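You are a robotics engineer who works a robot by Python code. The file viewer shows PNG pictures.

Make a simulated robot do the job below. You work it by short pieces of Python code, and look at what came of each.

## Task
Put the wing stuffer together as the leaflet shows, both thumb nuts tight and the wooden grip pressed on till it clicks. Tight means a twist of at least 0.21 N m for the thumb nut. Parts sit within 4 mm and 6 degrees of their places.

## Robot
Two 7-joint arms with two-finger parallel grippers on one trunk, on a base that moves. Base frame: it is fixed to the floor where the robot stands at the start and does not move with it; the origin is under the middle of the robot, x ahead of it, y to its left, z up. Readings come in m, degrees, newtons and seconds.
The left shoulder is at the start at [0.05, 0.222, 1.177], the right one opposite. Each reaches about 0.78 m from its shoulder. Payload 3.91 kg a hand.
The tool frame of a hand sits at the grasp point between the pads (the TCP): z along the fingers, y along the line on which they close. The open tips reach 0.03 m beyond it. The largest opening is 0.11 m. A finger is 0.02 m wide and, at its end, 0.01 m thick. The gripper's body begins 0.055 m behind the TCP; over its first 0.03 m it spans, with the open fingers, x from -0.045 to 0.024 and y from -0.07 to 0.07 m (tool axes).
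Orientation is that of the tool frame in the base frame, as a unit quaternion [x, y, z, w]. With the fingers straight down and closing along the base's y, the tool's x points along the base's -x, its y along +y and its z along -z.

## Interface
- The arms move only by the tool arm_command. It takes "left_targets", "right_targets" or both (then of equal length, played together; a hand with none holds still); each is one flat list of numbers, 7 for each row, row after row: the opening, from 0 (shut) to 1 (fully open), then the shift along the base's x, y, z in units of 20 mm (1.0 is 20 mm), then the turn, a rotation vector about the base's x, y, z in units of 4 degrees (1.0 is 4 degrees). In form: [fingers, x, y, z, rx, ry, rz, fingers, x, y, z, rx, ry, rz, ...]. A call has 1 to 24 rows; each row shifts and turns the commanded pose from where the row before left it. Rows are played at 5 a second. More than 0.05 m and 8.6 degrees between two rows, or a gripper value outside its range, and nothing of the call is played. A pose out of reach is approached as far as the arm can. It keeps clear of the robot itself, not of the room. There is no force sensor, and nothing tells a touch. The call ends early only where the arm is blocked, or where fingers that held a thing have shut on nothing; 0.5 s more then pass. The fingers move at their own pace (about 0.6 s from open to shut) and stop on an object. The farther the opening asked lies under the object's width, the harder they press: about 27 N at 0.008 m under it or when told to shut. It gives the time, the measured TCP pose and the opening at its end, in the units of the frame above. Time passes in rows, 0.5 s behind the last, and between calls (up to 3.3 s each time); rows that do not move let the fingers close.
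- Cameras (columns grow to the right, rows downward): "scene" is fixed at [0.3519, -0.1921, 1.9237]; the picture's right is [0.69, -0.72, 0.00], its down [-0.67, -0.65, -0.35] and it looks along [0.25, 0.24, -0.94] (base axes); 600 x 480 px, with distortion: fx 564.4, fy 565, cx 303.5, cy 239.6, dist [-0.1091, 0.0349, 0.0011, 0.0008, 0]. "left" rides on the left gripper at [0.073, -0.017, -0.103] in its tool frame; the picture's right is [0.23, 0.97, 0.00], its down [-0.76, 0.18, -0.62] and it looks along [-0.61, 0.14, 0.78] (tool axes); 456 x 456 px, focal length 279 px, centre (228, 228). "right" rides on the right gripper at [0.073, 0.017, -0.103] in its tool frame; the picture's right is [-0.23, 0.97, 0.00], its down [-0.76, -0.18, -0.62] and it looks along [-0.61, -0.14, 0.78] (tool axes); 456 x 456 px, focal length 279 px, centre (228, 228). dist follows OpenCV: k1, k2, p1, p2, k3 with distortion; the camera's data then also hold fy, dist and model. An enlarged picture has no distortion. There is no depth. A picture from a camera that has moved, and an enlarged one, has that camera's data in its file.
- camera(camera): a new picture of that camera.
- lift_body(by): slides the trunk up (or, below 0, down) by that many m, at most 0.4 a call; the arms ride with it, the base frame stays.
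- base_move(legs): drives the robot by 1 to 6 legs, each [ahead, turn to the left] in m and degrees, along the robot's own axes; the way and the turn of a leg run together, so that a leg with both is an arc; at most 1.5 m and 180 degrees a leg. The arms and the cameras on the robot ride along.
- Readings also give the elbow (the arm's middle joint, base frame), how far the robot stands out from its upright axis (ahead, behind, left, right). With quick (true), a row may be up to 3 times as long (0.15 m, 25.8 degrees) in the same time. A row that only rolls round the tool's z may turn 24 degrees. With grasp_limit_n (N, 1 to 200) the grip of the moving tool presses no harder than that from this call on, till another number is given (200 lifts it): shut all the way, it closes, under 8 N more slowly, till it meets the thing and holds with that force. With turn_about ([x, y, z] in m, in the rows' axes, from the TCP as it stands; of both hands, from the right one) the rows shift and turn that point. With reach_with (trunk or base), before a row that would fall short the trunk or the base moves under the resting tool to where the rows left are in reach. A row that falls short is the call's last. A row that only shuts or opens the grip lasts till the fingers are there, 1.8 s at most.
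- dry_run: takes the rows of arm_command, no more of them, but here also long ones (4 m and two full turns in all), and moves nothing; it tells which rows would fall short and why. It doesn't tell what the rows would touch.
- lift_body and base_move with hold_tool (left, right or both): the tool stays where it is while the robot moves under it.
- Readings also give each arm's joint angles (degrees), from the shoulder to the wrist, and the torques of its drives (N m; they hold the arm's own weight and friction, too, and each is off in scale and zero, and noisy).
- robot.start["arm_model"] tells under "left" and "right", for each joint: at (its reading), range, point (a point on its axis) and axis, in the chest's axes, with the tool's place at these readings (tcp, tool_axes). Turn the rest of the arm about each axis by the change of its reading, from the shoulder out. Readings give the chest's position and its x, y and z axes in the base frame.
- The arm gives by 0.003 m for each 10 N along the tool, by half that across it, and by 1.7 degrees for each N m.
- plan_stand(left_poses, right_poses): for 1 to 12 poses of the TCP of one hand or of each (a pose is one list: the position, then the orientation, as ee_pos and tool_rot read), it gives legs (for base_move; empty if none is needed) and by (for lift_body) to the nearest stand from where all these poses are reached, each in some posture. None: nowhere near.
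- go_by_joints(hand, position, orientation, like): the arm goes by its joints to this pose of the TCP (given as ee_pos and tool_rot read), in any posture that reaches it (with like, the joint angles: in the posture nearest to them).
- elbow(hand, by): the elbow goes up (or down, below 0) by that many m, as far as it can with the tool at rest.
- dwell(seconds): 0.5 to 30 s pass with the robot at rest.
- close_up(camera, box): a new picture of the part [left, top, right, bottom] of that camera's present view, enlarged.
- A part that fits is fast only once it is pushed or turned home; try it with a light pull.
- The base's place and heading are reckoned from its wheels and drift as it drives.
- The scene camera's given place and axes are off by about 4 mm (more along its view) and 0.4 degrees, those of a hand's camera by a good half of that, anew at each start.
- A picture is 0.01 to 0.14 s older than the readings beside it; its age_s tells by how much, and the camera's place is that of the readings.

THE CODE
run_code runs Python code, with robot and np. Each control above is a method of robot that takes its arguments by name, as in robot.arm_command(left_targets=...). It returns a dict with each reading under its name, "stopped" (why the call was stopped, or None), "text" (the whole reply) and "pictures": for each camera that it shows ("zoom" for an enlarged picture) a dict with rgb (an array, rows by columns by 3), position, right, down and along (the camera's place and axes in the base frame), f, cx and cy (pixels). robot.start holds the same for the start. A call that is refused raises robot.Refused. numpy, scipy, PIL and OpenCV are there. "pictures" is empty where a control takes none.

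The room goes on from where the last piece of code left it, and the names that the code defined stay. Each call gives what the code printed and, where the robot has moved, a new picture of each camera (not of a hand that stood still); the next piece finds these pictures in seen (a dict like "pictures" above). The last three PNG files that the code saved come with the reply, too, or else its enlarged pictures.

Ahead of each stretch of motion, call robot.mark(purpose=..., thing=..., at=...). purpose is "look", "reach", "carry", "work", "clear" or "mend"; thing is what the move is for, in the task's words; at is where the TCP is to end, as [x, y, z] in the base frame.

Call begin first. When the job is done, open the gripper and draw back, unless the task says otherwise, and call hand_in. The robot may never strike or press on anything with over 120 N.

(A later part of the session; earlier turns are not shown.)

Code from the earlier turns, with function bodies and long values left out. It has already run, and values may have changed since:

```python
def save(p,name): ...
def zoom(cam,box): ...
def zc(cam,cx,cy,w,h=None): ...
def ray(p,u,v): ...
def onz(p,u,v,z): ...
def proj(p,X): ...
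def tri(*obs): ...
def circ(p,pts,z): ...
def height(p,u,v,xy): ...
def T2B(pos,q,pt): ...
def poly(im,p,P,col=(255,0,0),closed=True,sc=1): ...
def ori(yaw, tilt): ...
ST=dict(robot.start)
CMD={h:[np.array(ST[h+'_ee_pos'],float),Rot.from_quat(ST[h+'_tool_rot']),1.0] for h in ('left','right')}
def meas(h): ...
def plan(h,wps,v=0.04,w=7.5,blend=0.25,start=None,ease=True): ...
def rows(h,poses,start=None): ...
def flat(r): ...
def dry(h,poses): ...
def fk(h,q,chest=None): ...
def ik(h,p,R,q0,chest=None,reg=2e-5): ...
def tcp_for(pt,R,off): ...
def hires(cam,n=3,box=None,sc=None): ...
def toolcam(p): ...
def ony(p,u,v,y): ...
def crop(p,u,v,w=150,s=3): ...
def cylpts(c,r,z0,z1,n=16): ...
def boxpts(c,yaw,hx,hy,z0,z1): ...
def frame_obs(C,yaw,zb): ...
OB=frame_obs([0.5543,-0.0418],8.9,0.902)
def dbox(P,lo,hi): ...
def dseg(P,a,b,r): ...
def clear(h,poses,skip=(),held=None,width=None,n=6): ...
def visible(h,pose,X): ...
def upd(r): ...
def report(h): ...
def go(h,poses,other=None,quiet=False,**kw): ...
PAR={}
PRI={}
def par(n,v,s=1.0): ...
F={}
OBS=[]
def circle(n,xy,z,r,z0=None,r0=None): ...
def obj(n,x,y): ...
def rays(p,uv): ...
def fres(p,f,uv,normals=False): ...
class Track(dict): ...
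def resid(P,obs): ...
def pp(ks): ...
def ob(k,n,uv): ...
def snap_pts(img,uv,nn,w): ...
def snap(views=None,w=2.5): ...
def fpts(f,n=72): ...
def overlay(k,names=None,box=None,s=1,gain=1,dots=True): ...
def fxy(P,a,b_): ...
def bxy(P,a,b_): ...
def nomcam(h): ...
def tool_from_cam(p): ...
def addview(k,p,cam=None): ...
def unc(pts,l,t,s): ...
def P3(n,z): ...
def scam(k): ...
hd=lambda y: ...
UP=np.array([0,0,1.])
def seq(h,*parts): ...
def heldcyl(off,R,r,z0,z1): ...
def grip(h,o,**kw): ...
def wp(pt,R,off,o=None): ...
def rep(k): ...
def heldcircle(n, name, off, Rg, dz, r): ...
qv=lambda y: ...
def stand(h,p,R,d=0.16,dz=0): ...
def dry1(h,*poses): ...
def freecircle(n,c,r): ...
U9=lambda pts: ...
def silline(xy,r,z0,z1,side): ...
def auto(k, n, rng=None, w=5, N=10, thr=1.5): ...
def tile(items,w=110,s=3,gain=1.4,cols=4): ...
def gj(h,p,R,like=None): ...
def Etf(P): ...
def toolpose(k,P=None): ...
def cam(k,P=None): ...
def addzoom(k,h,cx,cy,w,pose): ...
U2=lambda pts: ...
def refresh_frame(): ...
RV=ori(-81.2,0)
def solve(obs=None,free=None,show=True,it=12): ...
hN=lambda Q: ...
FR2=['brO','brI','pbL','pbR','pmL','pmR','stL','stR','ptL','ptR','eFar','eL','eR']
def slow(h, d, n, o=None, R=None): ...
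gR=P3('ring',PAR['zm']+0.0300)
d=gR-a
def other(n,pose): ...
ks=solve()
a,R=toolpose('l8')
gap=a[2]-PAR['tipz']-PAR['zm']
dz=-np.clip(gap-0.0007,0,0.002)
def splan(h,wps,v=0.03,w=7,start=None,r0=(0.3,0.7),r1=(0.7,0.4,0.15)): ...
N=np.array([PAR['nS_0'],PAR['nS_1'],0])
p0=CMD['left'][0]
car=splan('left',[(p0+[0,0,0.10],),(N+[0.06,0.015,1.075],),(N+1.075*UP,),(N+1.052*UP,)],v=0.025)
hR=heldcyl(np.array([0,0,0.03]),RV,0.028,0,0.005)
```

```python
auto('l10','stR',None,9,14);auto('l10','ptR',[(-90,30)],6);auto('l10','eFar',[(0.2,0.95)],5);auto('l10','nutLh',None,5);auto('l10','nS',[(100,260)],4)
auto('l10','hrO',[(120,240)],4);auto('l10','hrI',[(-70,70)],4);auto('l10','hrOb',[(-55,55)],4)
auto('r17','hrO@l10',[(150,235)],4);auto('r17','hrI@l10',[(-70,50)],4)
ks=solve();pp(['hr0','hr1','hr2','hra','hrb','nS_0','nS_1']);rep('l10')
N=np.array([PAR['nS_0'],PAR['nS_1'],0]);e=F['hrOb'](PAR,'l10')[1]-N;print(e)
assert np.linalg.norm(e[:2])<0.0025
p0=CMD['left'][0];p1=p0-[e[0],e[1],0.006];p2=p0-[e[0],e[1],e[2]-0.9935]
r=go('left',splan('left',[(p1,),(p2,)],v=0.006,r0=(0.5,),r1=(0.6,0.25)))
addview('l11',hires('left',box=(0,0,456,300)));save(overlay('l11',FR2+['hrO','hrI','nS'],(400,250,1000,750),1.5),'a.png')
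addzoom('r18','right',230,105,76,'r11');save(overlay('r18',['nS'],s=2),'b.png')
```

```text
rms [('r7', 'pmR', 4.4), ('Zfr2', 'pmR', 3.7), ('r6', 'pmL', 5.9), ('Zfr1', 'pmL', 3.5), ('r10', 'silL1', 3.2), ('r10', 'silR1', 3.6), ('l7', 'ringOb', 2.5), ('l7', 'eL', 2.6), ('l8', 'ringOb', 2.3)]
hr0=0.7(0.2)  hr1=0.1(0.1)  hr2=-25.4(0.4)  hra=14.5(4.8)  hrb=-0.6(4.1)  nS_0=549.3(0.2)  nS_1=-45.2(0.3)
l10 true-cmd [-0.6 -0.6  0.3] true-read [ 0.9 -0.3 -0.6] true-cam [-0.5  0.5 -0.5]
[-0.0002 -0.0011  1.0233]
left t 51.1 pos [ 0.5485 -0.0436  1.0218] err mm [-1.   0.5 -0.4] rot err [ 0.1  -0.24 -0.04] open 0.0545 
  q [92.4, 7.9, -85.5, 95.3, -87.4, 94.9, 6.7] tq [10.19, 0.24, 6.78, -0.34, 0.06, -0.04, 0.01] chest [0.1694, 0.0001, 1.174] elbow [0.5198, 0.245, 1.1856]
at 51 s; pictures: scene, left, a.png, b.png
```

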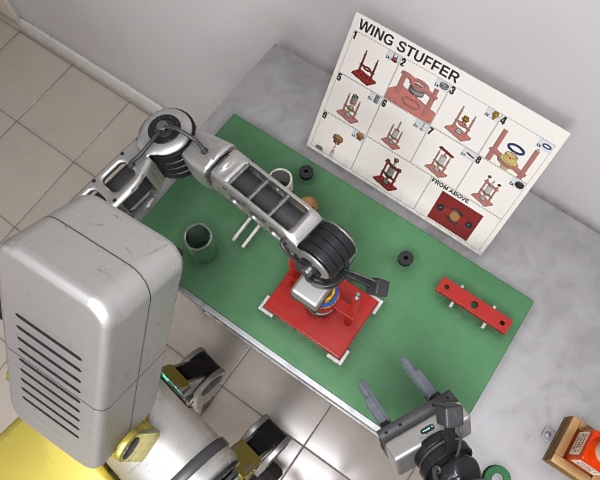

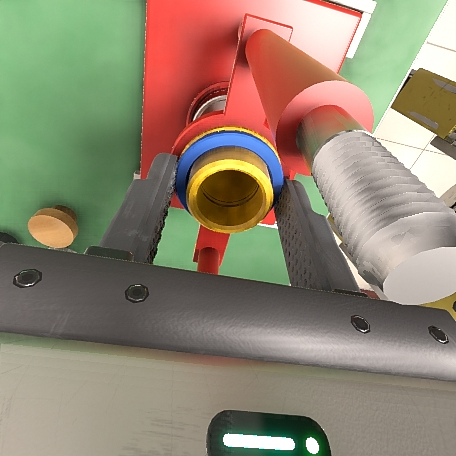

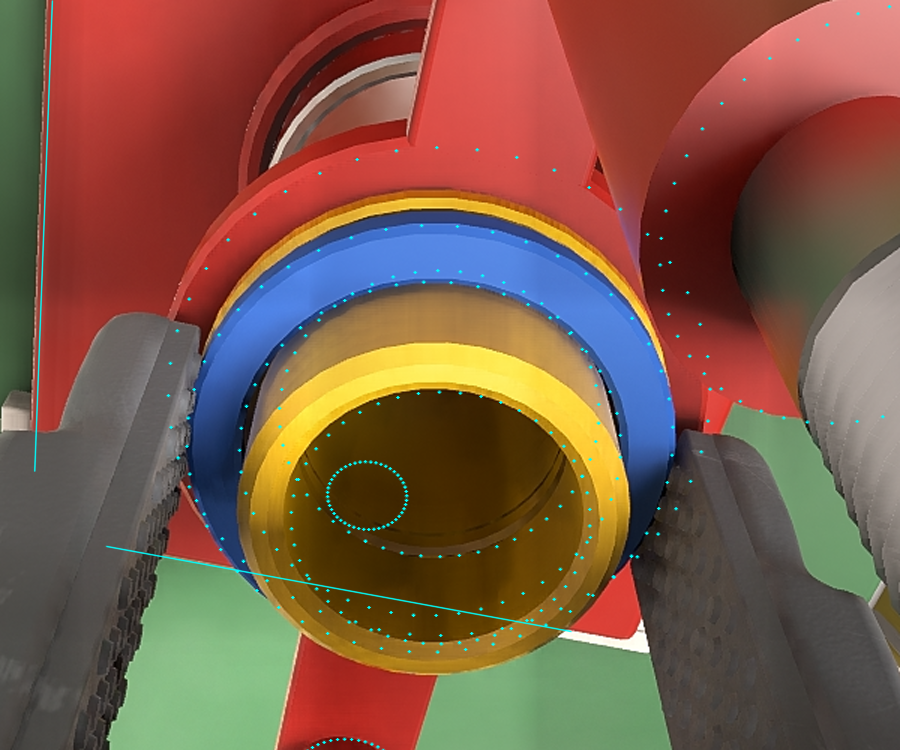

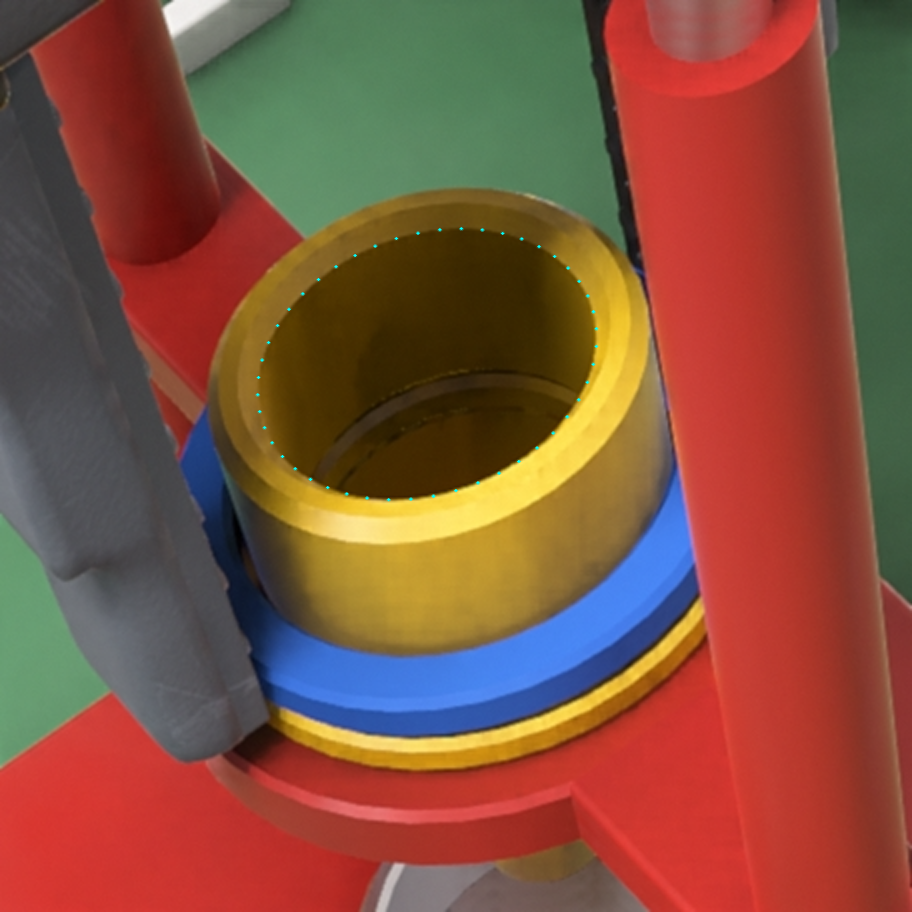

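```python
gB=P3('brl',0.98);p0=CMD['left'][0];st=(p0,RV,0.66)
up=splan('left',[(p0+0.06*UP,),(np.r_[N[:2]+[-0.088,0.0],1.085],),([0.462,0.12,1.06],),(gB+0.06*UP,),(gB+0.038*UP,)],v=0.03,start=st)
print(len(up),clear('left',up,skip=['nozzle']));d_=dry('left',up+plan('left',[(gB,)],start=up[-1]));print(d_)
assert d_.startswith('every') and clear('left',up,skip=['nozzle'])[0][0][0]>0.005
robot.mark(purpose='clear',thing='blue ring',at=list(map(float,p0+0.06*UP)))
r=grip('left',0.66,quiet=True)
robot.mark(purpose='reach',thing='steel barrel',at=list(map(float,gB)))
r=go('left',up)
addview('l12',hires('left',box=(0,0,456,300)));save(overlay('l12',['brlO','brlB','pluD','pluB']),'a.png')
addzoom('r19','right',230,105,76,'r11');save(overlay('r19',['nS'],s=1.5),'b.png')
```

```text
17 [((0.0065, 0), ('postL', 'bump')), ((0.0116, 0), ('bridge', 'finger')), ((0.0133, 16), ('barrel', 'finger')), ((0.0172, 7), ('postL', 'finger')), ((0.0177, 8), ('postL', 'body')), ((0.0207, 0), ('postR', 'cam'))]
every row is in reach
left t 55.7 pos [0.472  0.1895 1.0173] err mm [ 0.8  0.1 -0.7] rot err [ 0.01 -0.16 -0.13] open 0.0729 
  q [84.9, 58.3, -75.9, 136.3, -84.9, 98.7, -2.9] tq [7.35, -0.06, 5.36, -0.02, 0.01, 0.01, 0.08] chest [0.1694, 0.0001, 1.174] elbow [0.3938, 0.4611, 1.1657]
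at 56 s; pictures: scene, left, a.png, b.png
```

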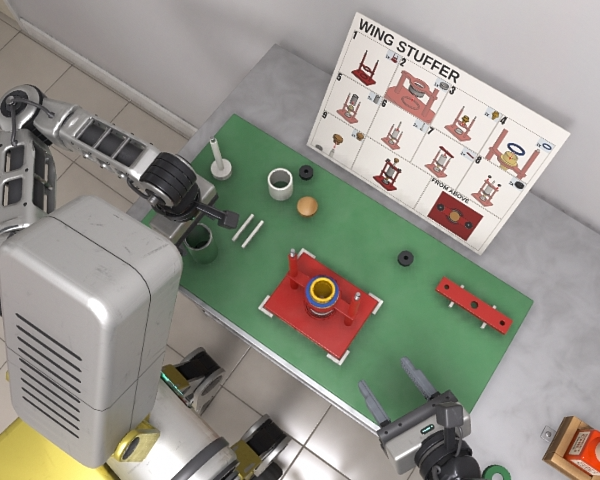

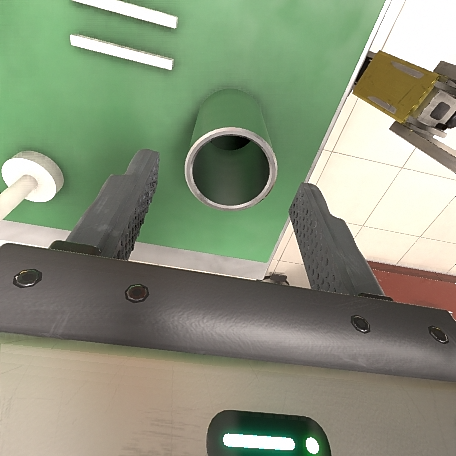

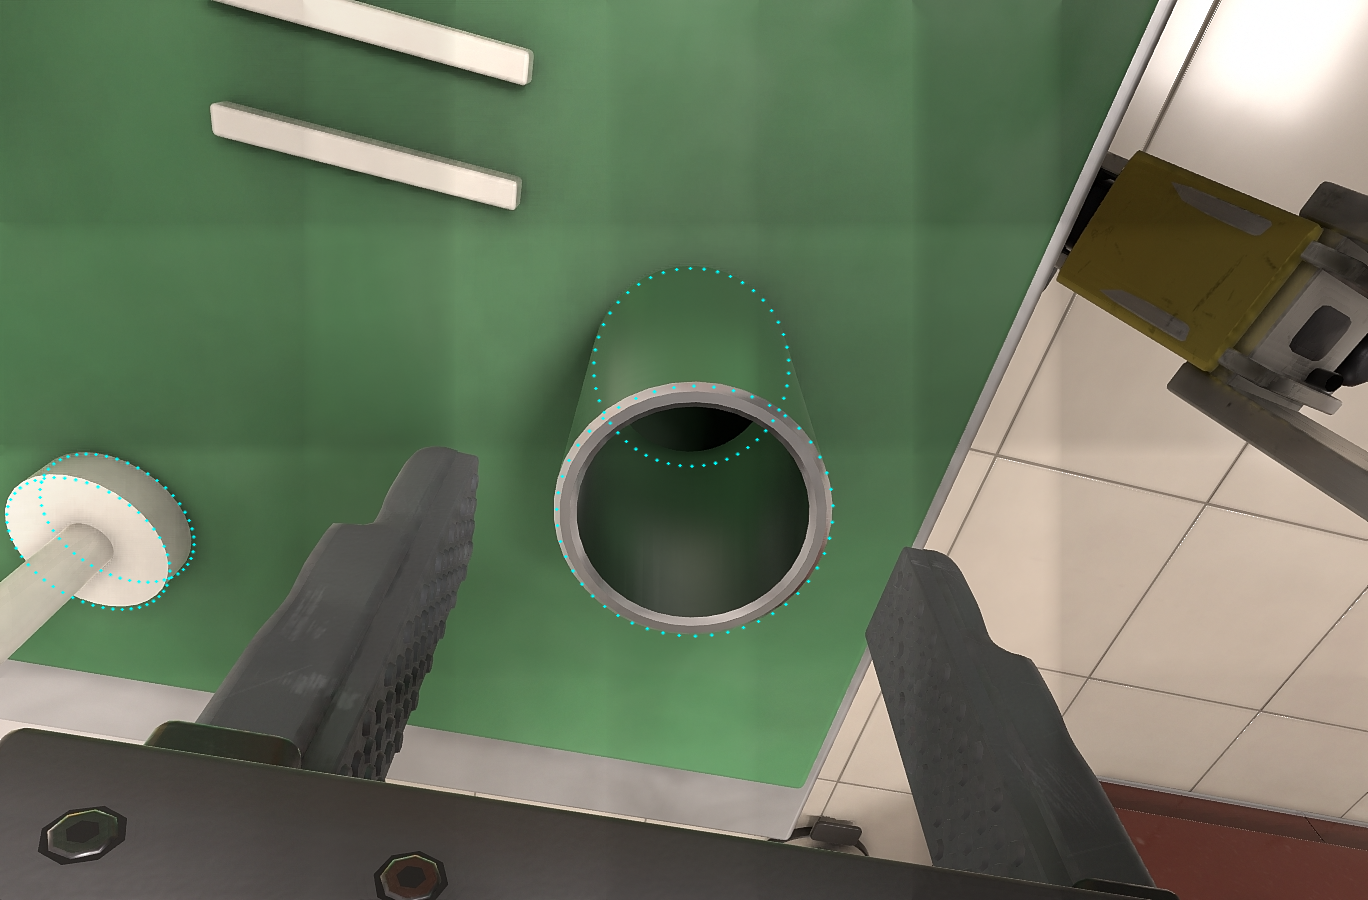

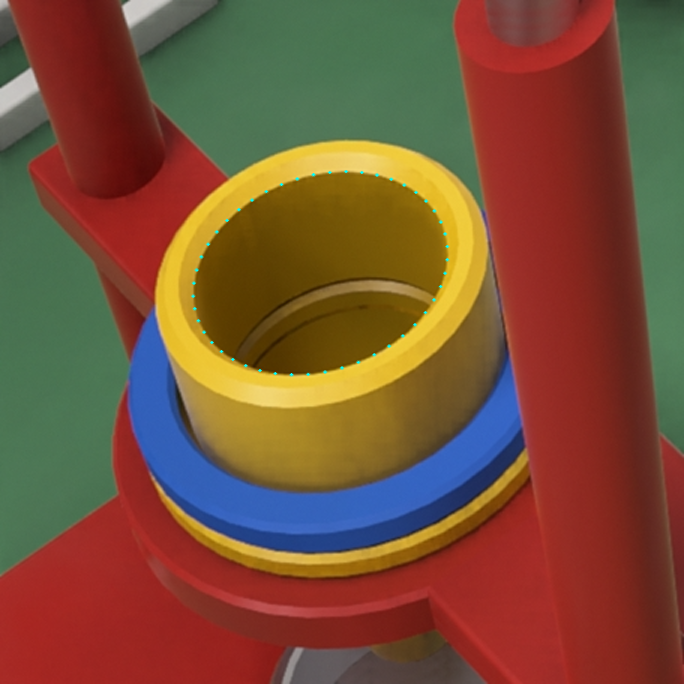

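```python
circle('brlI','brl','zbrlI','rbrlI',0.977,0.022)
auto('l12','brlO',[(100,260)],4);auto('l12','brlB',[(-60,60)],4);auto('l12','pluD',[(-60,100)],4);auto('l12','pluB',[(-60,60)],4)
for k in ('l12','l1','l2','l0'): auto(k,'brlI',[(95,265)] if k!='l0' else [(150,250)],5)
ks=solve();pp(['brlx','brly','zbrl','zbrlI','rbrlI','rbrl','plux','pluy','zplu','rplu']);rep('l12')
gB=P3('brl',0.98)
r=go('left',splan('left',[(gB,RV,0.62)],v=0.012,r0=(0.5,),r1=(0.6,0.25)))
addview('l13',hires('left',box=(0,0,456,300)));auto('l13','brlI',[(95,265)],8);auto('l13','pluD',[(-60,60)],6);auto('l13','pluB',[(-60,60)],6);auto('l13','brlB',[(-60,60)],6);ks=solve(show=False);rep('l13')
a,R=toolpose('l13');e=P3('brl',0.98)-a;print(e);save(overlay('l13',['brlO','brlI','brlB','pluD','pluB']),'a.png')
rr=resid(PAR,[o for o in OBS if o[:2]==('l13','brlI')])[0];assert len(rr)>=8 and abs(rr).max()<3 and np.linalg.norm(e)<0.003
r=grip('left',0.0)
car=splan('left',[(gB+0.07*UP,),([0.468,0.08,1.112],),(np.r_[N[:2]+[-0.075,0.005],1.122],),(N+1.122*UP,),(N+1.108*UP,)],v=0.028)
hB=heldcyl(np.array([0,0,0.0855]),RV,0.026,0,0.084)
print(len(car),clear('left',car,held=hB,width=0.052,skip=['barrel']));print(dry('left',car))
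```

```text
rms [('r7', 'pmR', 4.4), ('Zfr2', 'pmR', 3.7), ('r6', 'pmL', 5.9), ('Zfr1', 'pmL', 3.5), ('r10', 'silL1', 3.2), ('r10', 'silR1', 3.6), ('l7', 'ringOb', 2.6), ('l7', 'eL', 2.6), ('l8', 'ringOb', 2.3)]
brlx=471.3(0.3)  brly=189.4(0.3)  zbrl=977.6(0.4)  zbrlI=977.7(0.4)  rbrlI=21.7(0.1)  rbrl=25.9(0.1)  plux=613.3(0.3)  pluy=292.5(0.4)  zplu=909.4(0.4)  rplu=21.1(0.1)
l12 true-cmd [1.2 0.4 0.4] true-read [0.4 0.4 1.1] true-cam [-1.   0.3 -0.9]
left t 57.0 pos [0.4703 0.1886 0.9817] err mm [-1.  -0.8  1.7] rot err [ 0.01 -0.16 -0.04] open 0.0698 
  q [81.2, 59.0, -81.3, 137.1, -92.4, 94.2, -3.2] tq [6.66, -0.07, 4.94, 0.55, -0.08, -0.09, 0.11] chest [0.1685, -0.0004, 1.1746] elbow [0.3897, 0.4665, 1.1476]
l13 true-cmd [-0.5  0.2  1.3] true-read [ 0.5  1.  -0.4] true-cam [ 0.  -0.1 -0.1]
[ 0.0004 -0.0002 -0.0013]
left t 58.0 pos [0.4703 0.1886 0.9818] err mm [-1.  -0.8  1.8] rot err [ 0.01 -0.16 -0.04] open 0.0507 
  q [81.2, 59.0, -81.3, 137.1, -92.4, 94.1, -3.2] tq [6.75, 0.81, 5.08, 0.43, 0.0, -0.09, 0.03] chest [0.1685, -0.0004, 1.1746] elbow [0.3897, 0.4665, 1.1476]
18 [((0.0105, 17), ('nozzle', 'held')), ((0.0211, 10), ('postL', 'finger')), ((0.0249, 14), ('postL', 'held')), ((0.0262, 17), ('postR', 'held')), ((0.0283, 0), ('rests', 'held')), ((0.0325, 17), ('bridge', 'held'))]
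every row is in reach
at 58 s; pictures: scene, left, a.png
```

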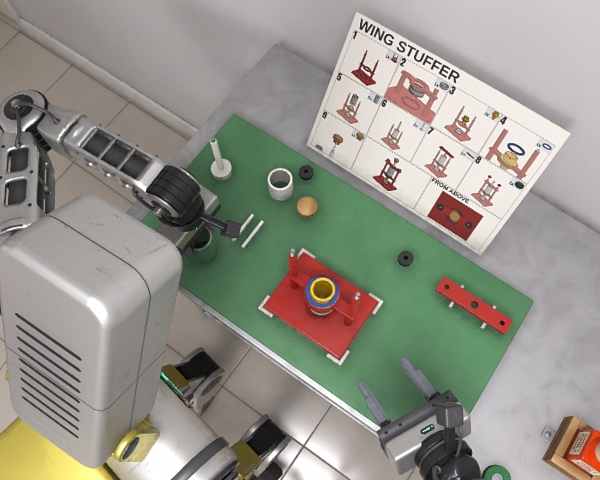

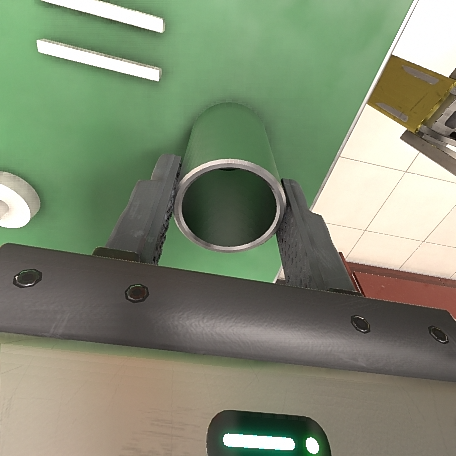

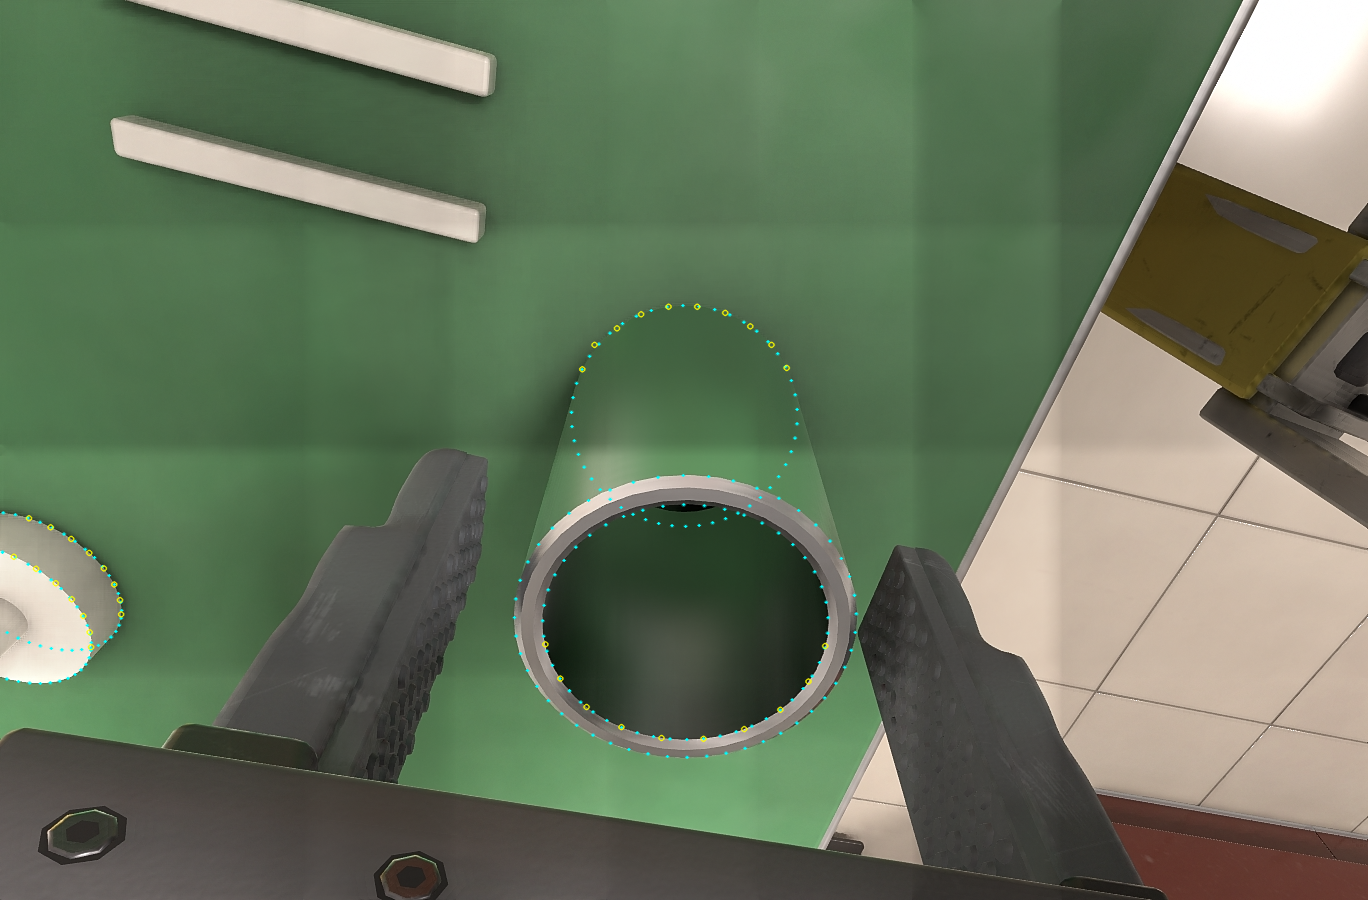

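```python
robot.mark(purpose='carry',thing='steel barrel',at=list(map(float,N+1.084*UP)))
r=go('left',car)
heldcircle('hbI','hb',[0,0,0.0036],ori(0,0),0.0,'rbrlI');heldcircle('hbB','hb',None,ori(0,0),lambda P:P['zm']-P['zbrlI'],'rbrl');heldcircle('hbO','hb',None,ori(0,0),lambda P:P['zbrl']-P['zbrlI'],'rbrl')
addview('l14',hires('left',box=(0,0,456,300)));save(overlay('l14',FR2+['hbI','hbB','hbO','nS']),'a.png')
p=hires('right',box=(160,0,290,150),sc=6);p['pose']='r11';addview('r20',p);save(overlay('r20',[other(n,'l14') for n in ('hbI','hbB','hbO')]+['nS','stR'],s=1.3),'b.png')
```

```text
left t 62.6 pos [ 0.5482 -0.0459  1.106 ] err mm [-1.1 -0.7 -2. ] rot err [ 0.01 -0.16 -0.13] open 0.0507 
  q [102.9, 6.8, -81.4, 90.7, -77.0, 99.8, 5.0] tq [10.81, 0.35, 7.37, -0.92, 0.01, -0.01, 0.09] chest [0.1686, -0.0005, 1.1743] elbow [0.511, 0.2363, 1.2442]
at 63 s; pictures: scene, left, a.png, b.png
```

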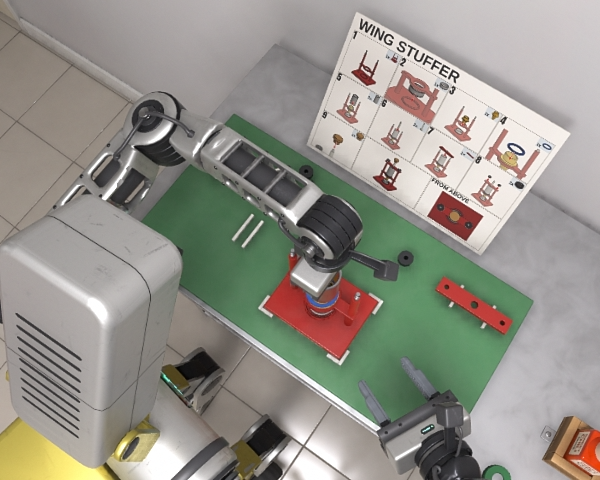

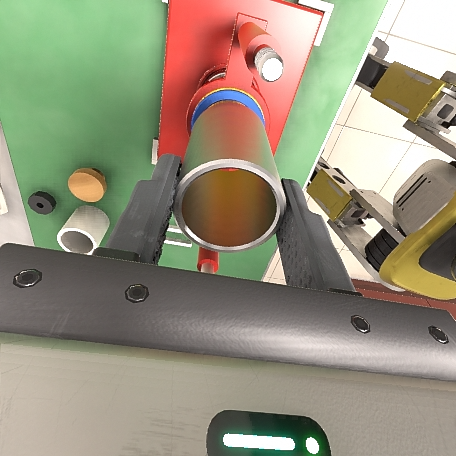

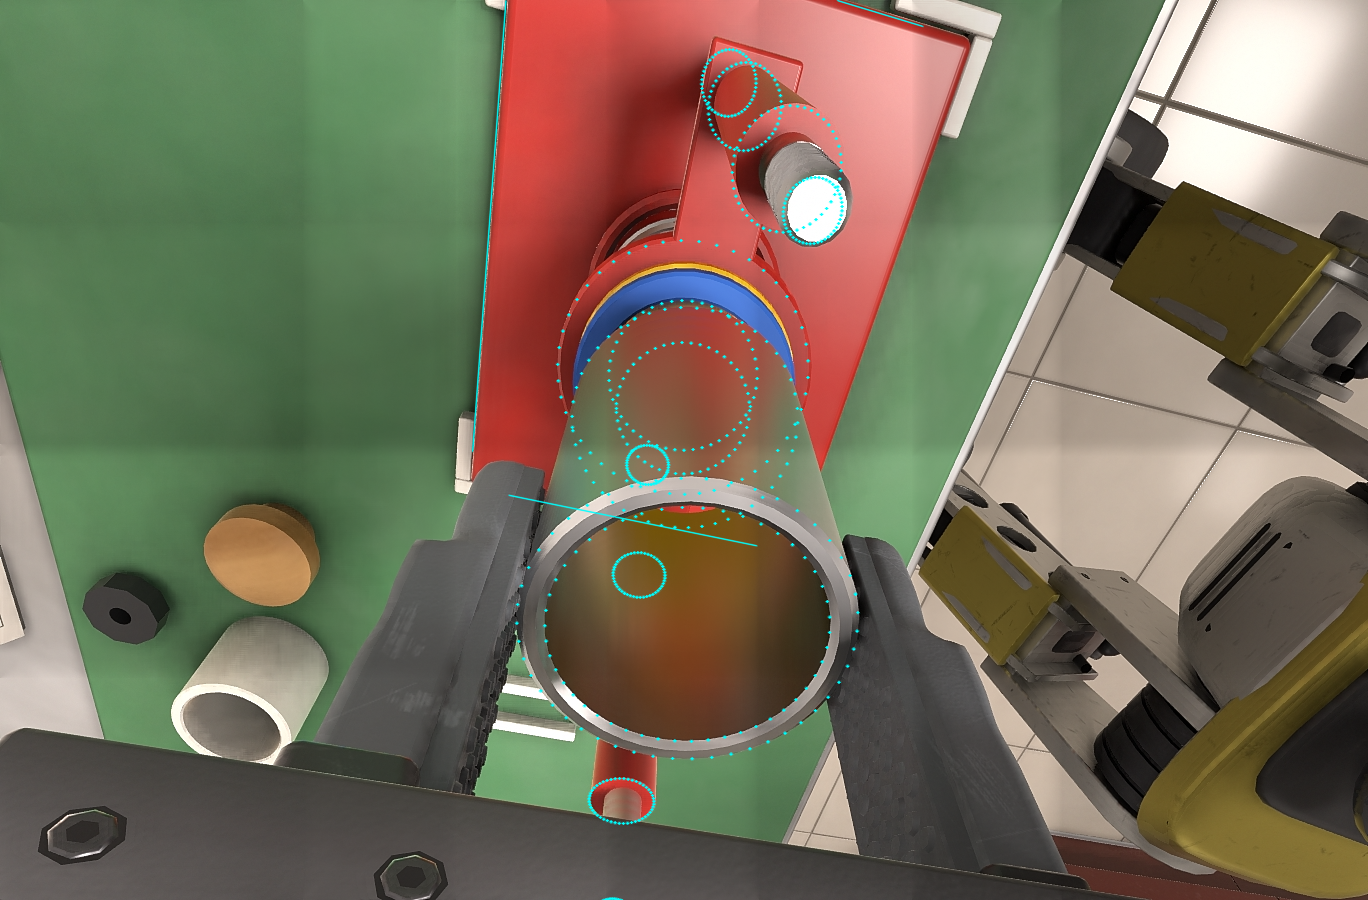

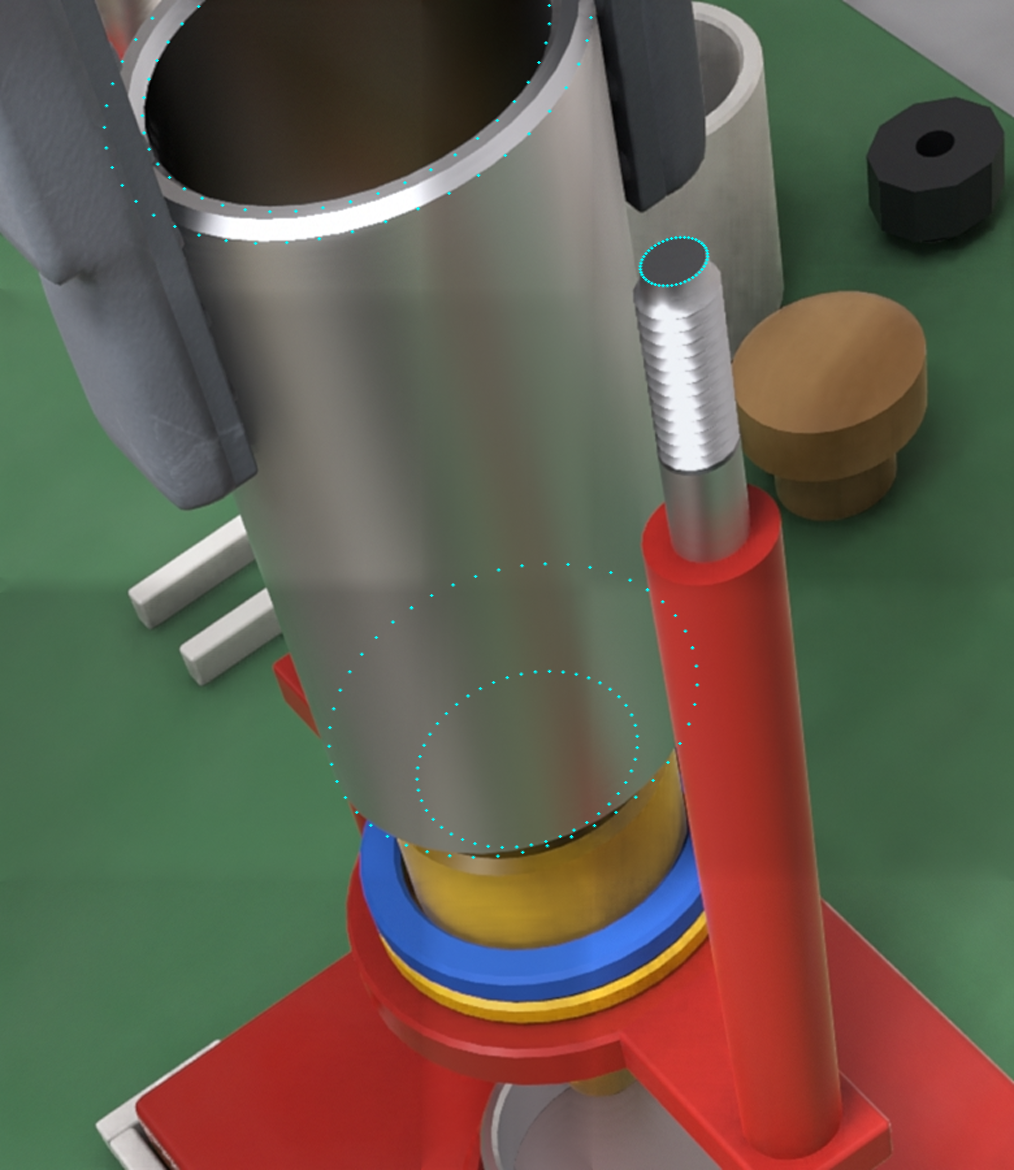

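```python
def sil2(n,c0,c1,r=None):
    for side in (1,-1):
        def f(P,k,side=side):
            A=F[c0](P,k);B=F[c1](P,k);R=A[2] if r is None else P[r];u=B[1]-A[1];u=u/np.linalg.norm(u)
            d=cam(k,P)['position']-A[1];d=d-(d@u)*u;L=np.linalg.norm(d);d=d/L;ca=R/L;t=R*(ca*d+side*np.sqrt(1-ca*ca)*np.cross(u,d));return ('l',A[1]+t,B[1]+t)
        F[f'{n}{side}']=f
def frame_obs_left(k,w=6):
    auto(k,'stR',None,w+2,14);auto(k,'eFar',[(0.2,0.95)],w);auto(k,'nutLh',None,w);auto(k,'grpT',[(100,260)],w)
frame_obs_left('l14');auto('l14','ptL',[(-100,100)],5)
auto('l14','hbI',[(95,265)],4);auto('l14','hbB',[(-55,55)],4)
sil2('hbs','hbB@l14','hbO@l14');auto('r20','hbB@l14',[(-35,50)],4);auto('r20','hbs-1',[(0.05,0.5)],4);auto('r20','hbs1',[(0.7,0.95)],4)
for s_ in (1,-1): auto('l14',f'hbs{s_}',[(0.02,0.6)],4)
ks=solve();pp(['hb0','hb1','hb2','hba','hbb','nS_0','nS_1']);rep('l14')
N=np.array([PAR['nS_0'],PAR['nS_1'],0]);e=F['hbB'](PAR,'l14')[1]-N;print(e,F['hbI'](PAR,'l14')[1]-N)
assert np.linalg.norm(e[:2])<0.0025
p0=CMD['left'][0];p1=p0-[e[0],e[1],0.003];p2=p0-[e[0],e[1],e[2]-0.997]
r=go('left',splan('left',[(p1,),(p2,)],v=0.005,r0=(0.6,),r1=(0.6,0.25)))
addview('l15',hires('left',box=(0,0,456,300)));save(overlay('l15',FR2+['hbI','hbB'],(400,150,1000,850),1.3),'a.png')
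p=hires('right',box=(160,0,290,150),sc=6);p['pose']='r11';addview('r21',p);save(overlay('r21',[other(n,'l15') for n in ('hbI','hbB','hbO')]+['stR'],s=1.2),'b.png')
```

```text
rms [('r7', 'pmR', 4.4), ('Zfr2', 'pmR', 3.7), ('r6', 'pmL', 5.9), ('Zfr1', 'pmL', 3.5), ('r10', 'silL1', 3.2), ('r10', 'silR1', 3.6), ('l7', 'ringOb', 2.6), ('l7', 'eL', 2.6), ('l8', 'ringOb', 2.4)]
hb0=0.3(0.3)  hb1=0.1(0.1)  hb2=-3.5(0.4)  hba=-3.1(1.7)  hbb=0.2(2.7)  nS_0=549.3(0.2)  nS_1=-45.3(0.3)
l14 true-cmd [-0.3  0.  -1.4] true-read [0.7 0.8 0.6] true-cam [-0.1 -0.1 -0.4]
[-0.0004 -0.      1.0201] [-0.0003 -0.0001  1.1031]
left t 64.3 pos [ 0.5486 -0.0449  1.0865] err mm [-1.   0.3  1.6] rot err [ 0.01 -0.16 -0.13] open 0.0507 
  q [100.8, 7.4, -83.0, 92.5, -79.0, 97.8, 5.6] tq [10.26, 1.07, 6.97, -1.24, -0.1, -0.06, -0.04] chest [0.1686, -0.0004, 1.1743] elbow [0.5136, 0.2385, 1.2344]
at 64 s; pictures: scene, left, a.png, b.png
```

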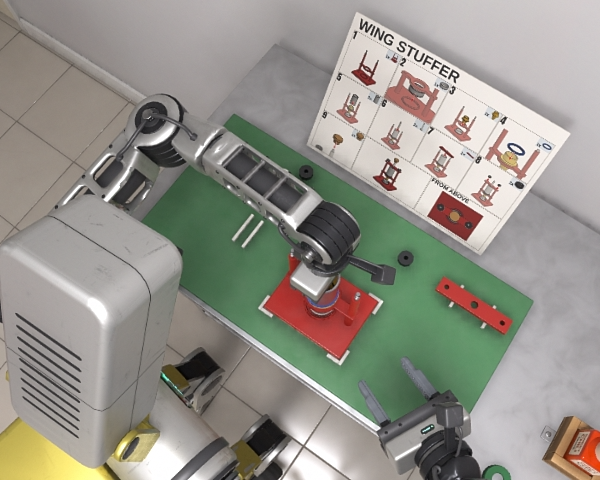

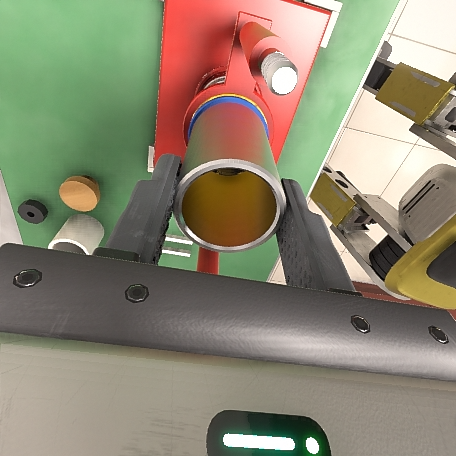

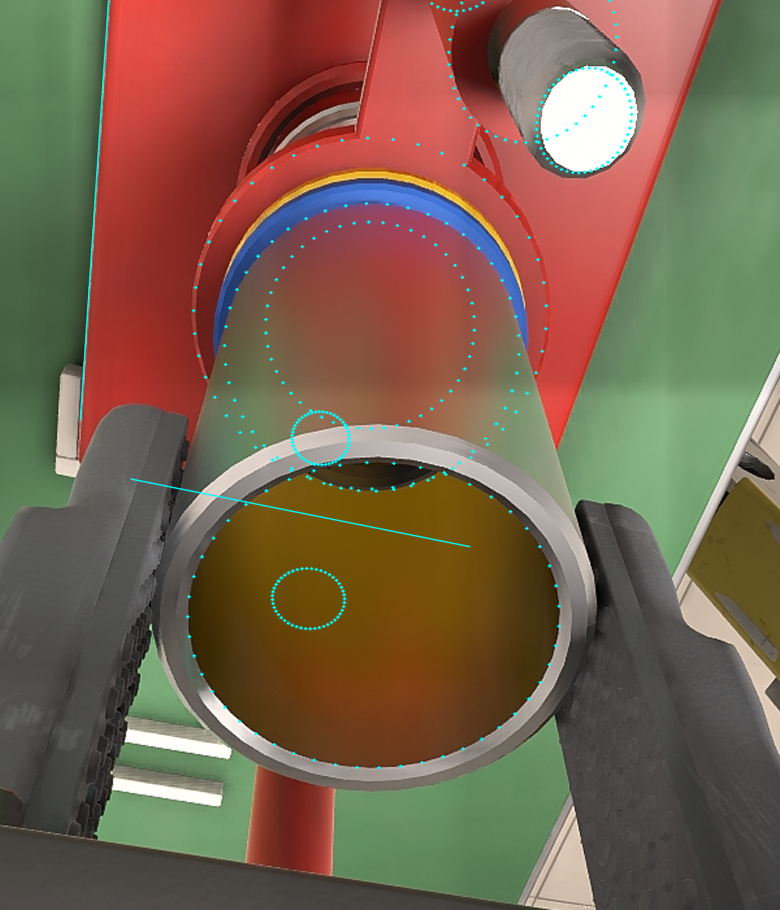

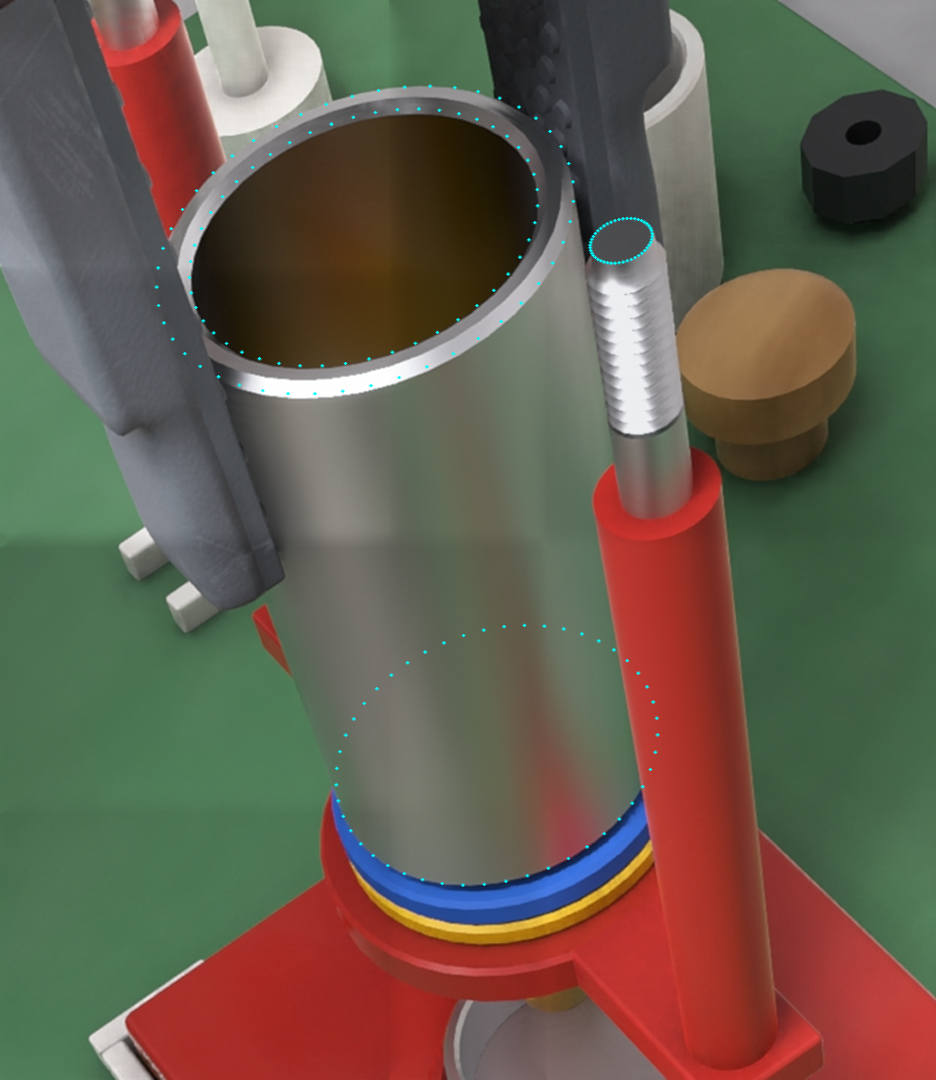

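```python
OB['barrel']=cylpts(N,0.026,0.998,1.083,32)
gP=P3('plu',1.006);p0=CMD['left'][0]-0.0007*UP;st=(p0,RV,0.6)
up=splan('left',[(np.r_[p0[:2],1.15],),([0.575,0.04,1.165],),(gP+[0,0,0.10],RV,0.4),(gP+0.06*UP,)],v=0.032,start=st)
cl=clear('left',up,skip=['nozzle']);print(len(up),cl);d_=dry('left',up+plan('left',[(gP,)],start=up[-1]));print(d_)
assert d_.startswith('every') and cl[0][0][0]>0.005
robot.mark(purpose='clear',thing='steel barrel',at=list(map(float,np.r_[p0[:2],1.15])))
r=go('left',[st,st],quiet=True);print(ST['left_opening'])
robot.mark(purpose='reach',thing='plunger',at=list(map(float,gP)))
r=go('left',up)
addview('l16',hires('left',box=(0,0,456,300)));save(overlay('l16',['pluD','pluB','pluS','pluP','cupB']),'a.png')
freecircle('bS',N+1.0815*UP,'rbrlI')
p=hires('right',box=(160,0,290,150),sc=6);p['pose']='r11';addview('r22',p);save(overlay('r22',['bS','stR'],s=1),'b.png');addview('Zv',zc('scene',322,285,90),'scene');save(overlay('Zv',['bS','stR','stL']),'c.png')
```

```text
18 [((0.0067, 0), ('barrel', 'finger')), ((0.016, 17), ('plunger', 'finger')), ((0.0187, 4), ('postL', 'finger')), ((0.039, 0), ('postL', 'bump')), ((0.0489, 0), ('postL', 'body')), ((0.0489, 0), ('postR', 'body'))]
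every row is in reach
0.0661
left t 68.9 pos [0.6122 0.2938 1.0688] err mm [-1.1  1.4  2.8] rot err [ 0.01 -0.16 -0.2 ] open 0.0439 
  q [101.3, 59.3, -89.0, 100.0, -82.5, 99.5, -39.7] tq [8.88, -0.89, 6.71, -0.4, -0.07, -0.12, 0.03] chest [0.1686, -0.0004, 1.1746] elbow [0.3865, 0.4667, 1.2098]
at 69 s; pictures: scene, left, a.png, b.png, c.png
```

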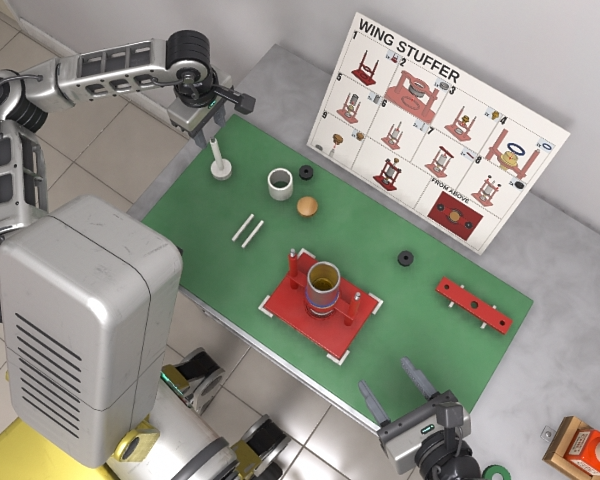

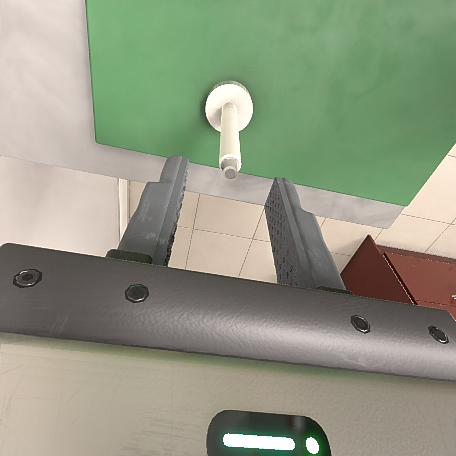

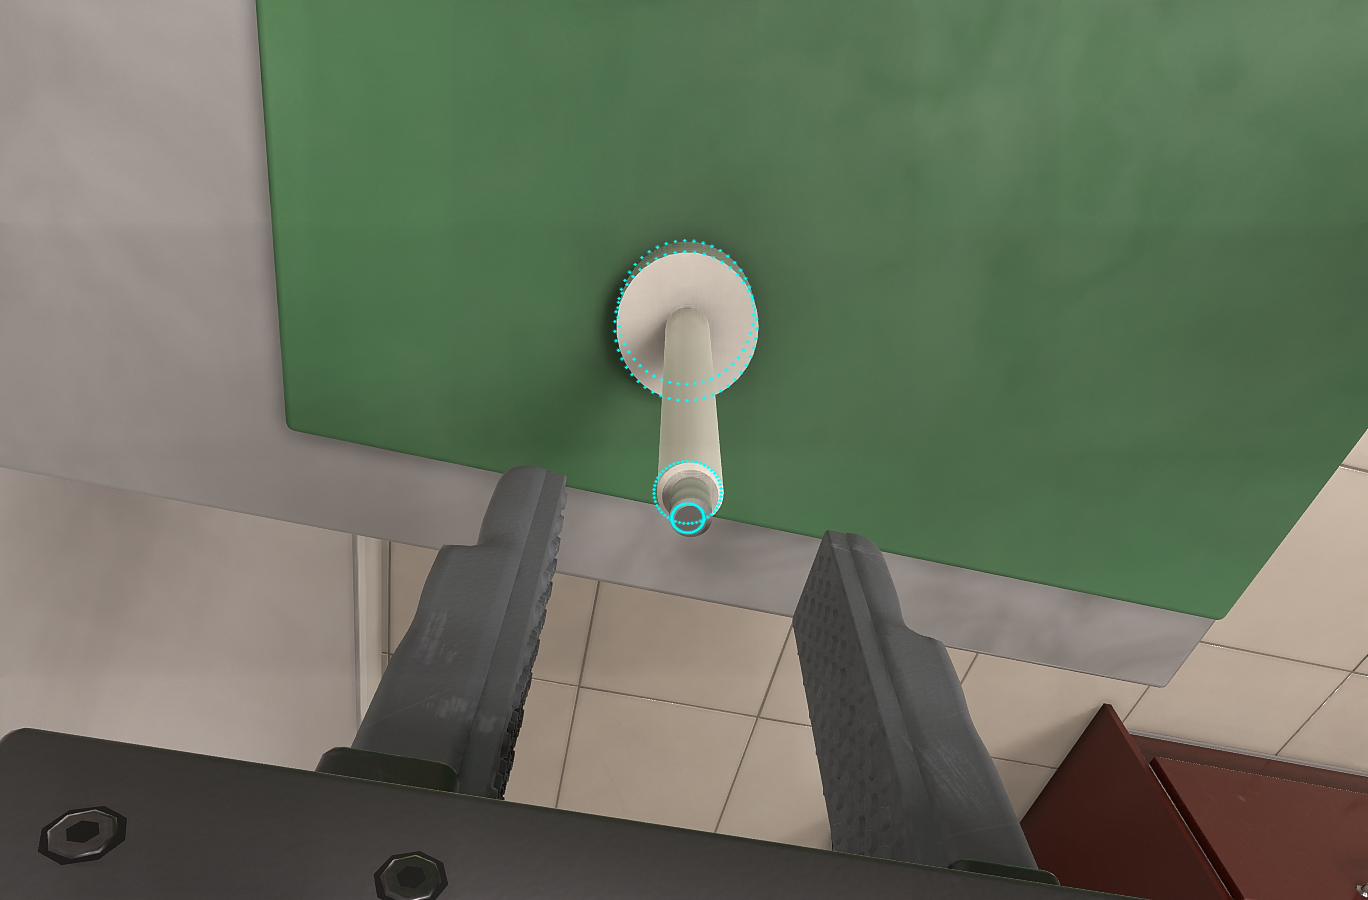

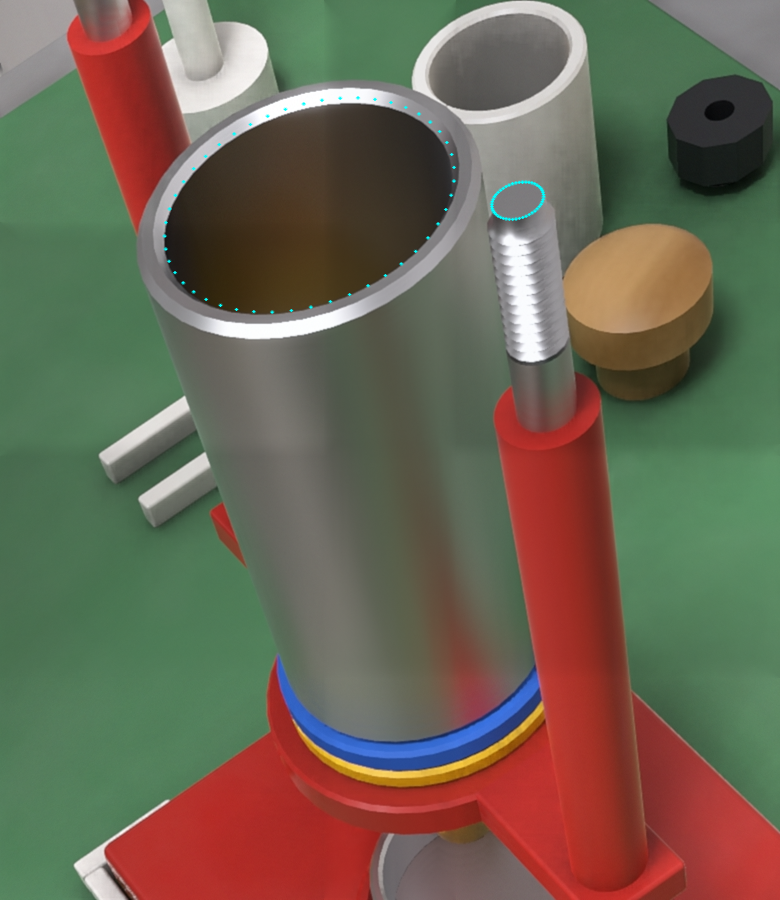

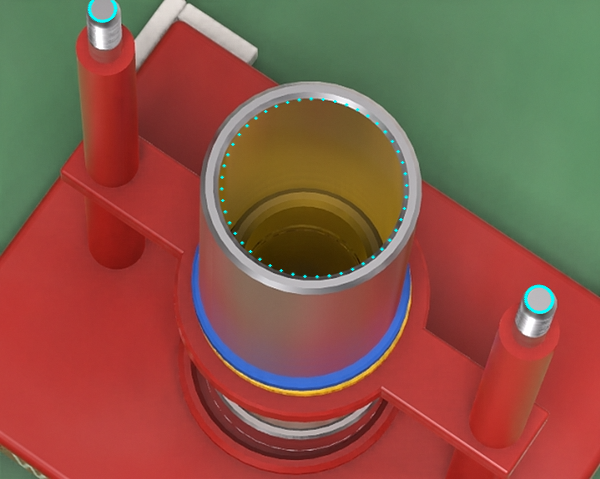

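```python
PRI['bS_a']=(0,0.005);PRI['bS_b']=(0,0.005)
auto('r22','bS',[(90,270)],7,14);auto('Zv','bS',[(90,270)],4,14)
auto('l16','pluD',[(-130,130)],4);auto('l16','pluS',[(-110,110)],4);ob('Zb','pluS',[(228,126),(270,126),(249,145),(235,140),(264,140)]);ob('Zb','pluP',[(232,108),(255,108),(244,98),(244,118)]);ob('l16','pluP',[(673,520),(707,520),(690,535)]);snap(['Zb','l16'],2)
ks=solve();pp(['bS_0','bS_1','bS_2','plux','pluy','zrod','rrod','zpin','rpin','rplu']);rep('l16')
gP=P3('plu',1.006)
r=go('left',splan('left',[(gP,RV,0.3)],v=0.016,r0=(0.5,),r1=(0.6,0.25)))
addview('l17',hires('left',box=(100,50,356,300)));auto('l17','pluD',[(-130,130)],8);auto('l17','pluS',[(-110,110)],7);ks=solve(show=False);rep('l17')
a,R=toolpose('l17');e=gP-a;print(e);save(overlay('l17',['pluD','pluB','pluS','pluP']),'a.png')
rr=resid(PAR,[o for o in OBS if o[:2]==('l17','pluD')])[0];assert len(rr)>=8 and abs(rr).max()<3 and np.linalg.norm(e)<0.003
r=grip('left',0.0)
B=np.array([PAR['bS_0'],PAR['bS_1'],0])
car=splan('left',[(gP+0.08*UP,),([0.605,0.10,1.19],),(np.r_[B[:2]+[0.05,0.02],1.222],),(B+1.222*UP,),(B+1.205*UP,)],v=0.03)
hP=heldcyl(np.array([0,0,0.1115]),RV,0.0215,0,0.015)
print(len(car),clear('left',car,held=hP,width=0.013,skip=['plunger']));print(dry('left',car))
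```

```text
rms [('r7', 'pmR', 4.4), ('Zfr2', 'pmR', 3.7), ('r6', 'pmL', 5.9), ('Zfr1', 'pmL', 3.5), ('l1', 'pluD', 2.3), ('r10', 'silL1', 3.2), ('r10', 'silR1', 3.6), ('l7', 'ringOb', 2.6), ('l7', 'eL', 2.6), ('l8', 'ringOb', 2.4), ('r22', 'bS', 2.4), ('Zv', 'bS', 2.7)]
bS_0=549.2(0.2)  bS_1=-44.6(0.3)  bS_2=1080.4(0.4)  plux=613.2(0.3)  pluy=292.5(0.3)  zrod=1017.4(0.5)  rrod=6.6(0.1)  zpin=1028.9(0.5)  rpin=3.1(0.1)  rplu=21.1(0.1)
l16 true-cmd [0.3 1.  2.1] true-read [ 1.4 -0.4 -0.7] true-cam [-0.4  0.3  0.4]
left t 70.6 pos [0.6119 0.2906 1.0068] err mm [-1.3 -1.9  0.8] rot err [ 0.01 -0.16 -0.2 ] open 0.0336 
  q [96.4, 60.5, -94.0, 102.6, -86.7, 90.8, -39.0] tq [8.68, -1.4, 6.78, -0.45, -0.1, -0.1, -0.02] chest [0.1685, -0.0004, 1.1744] elbow [0.3822, 0.4701, 1.1897]
l17 true-cmd [-1.  -1.2  0.7] true-read [ 0.3  0.7 -0.1] true-cam [-0.7  0.1  0.4]
[ 0.001   0.0012 -0.0007]
left t 71.1 pos [0.6121 0.2906 1.0067] err mm [-1.1 -1.9  0.7] rot err [ 0.01 -0.16 -0.2 ] open 0.012 
  q [96.4, 60.5, -94.0, 102.6, -86.7, 90.8, -39.1] tq [8.72, -1.24, 6.92, -0.24, -0.05, -0.01, 0.03] chest [0.1685, -0.0005, 1.1744] elbow [0.3822, 0.4701, 1.1897]
20 [((0.0105, 19), ('barrel', 'held')), ((0.0321, 19), ('postL', 'held')), ((0.0333, 19), ('postR', 'held')), ((0.0715, 5), ('cup', 'held')), ((0.0784, 19), ('postL', 'finger')), ((0.0791, 19), ('postR', 'finger'))]
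every row is in reach
at 71 s; pictures: scene, left, a.png
```

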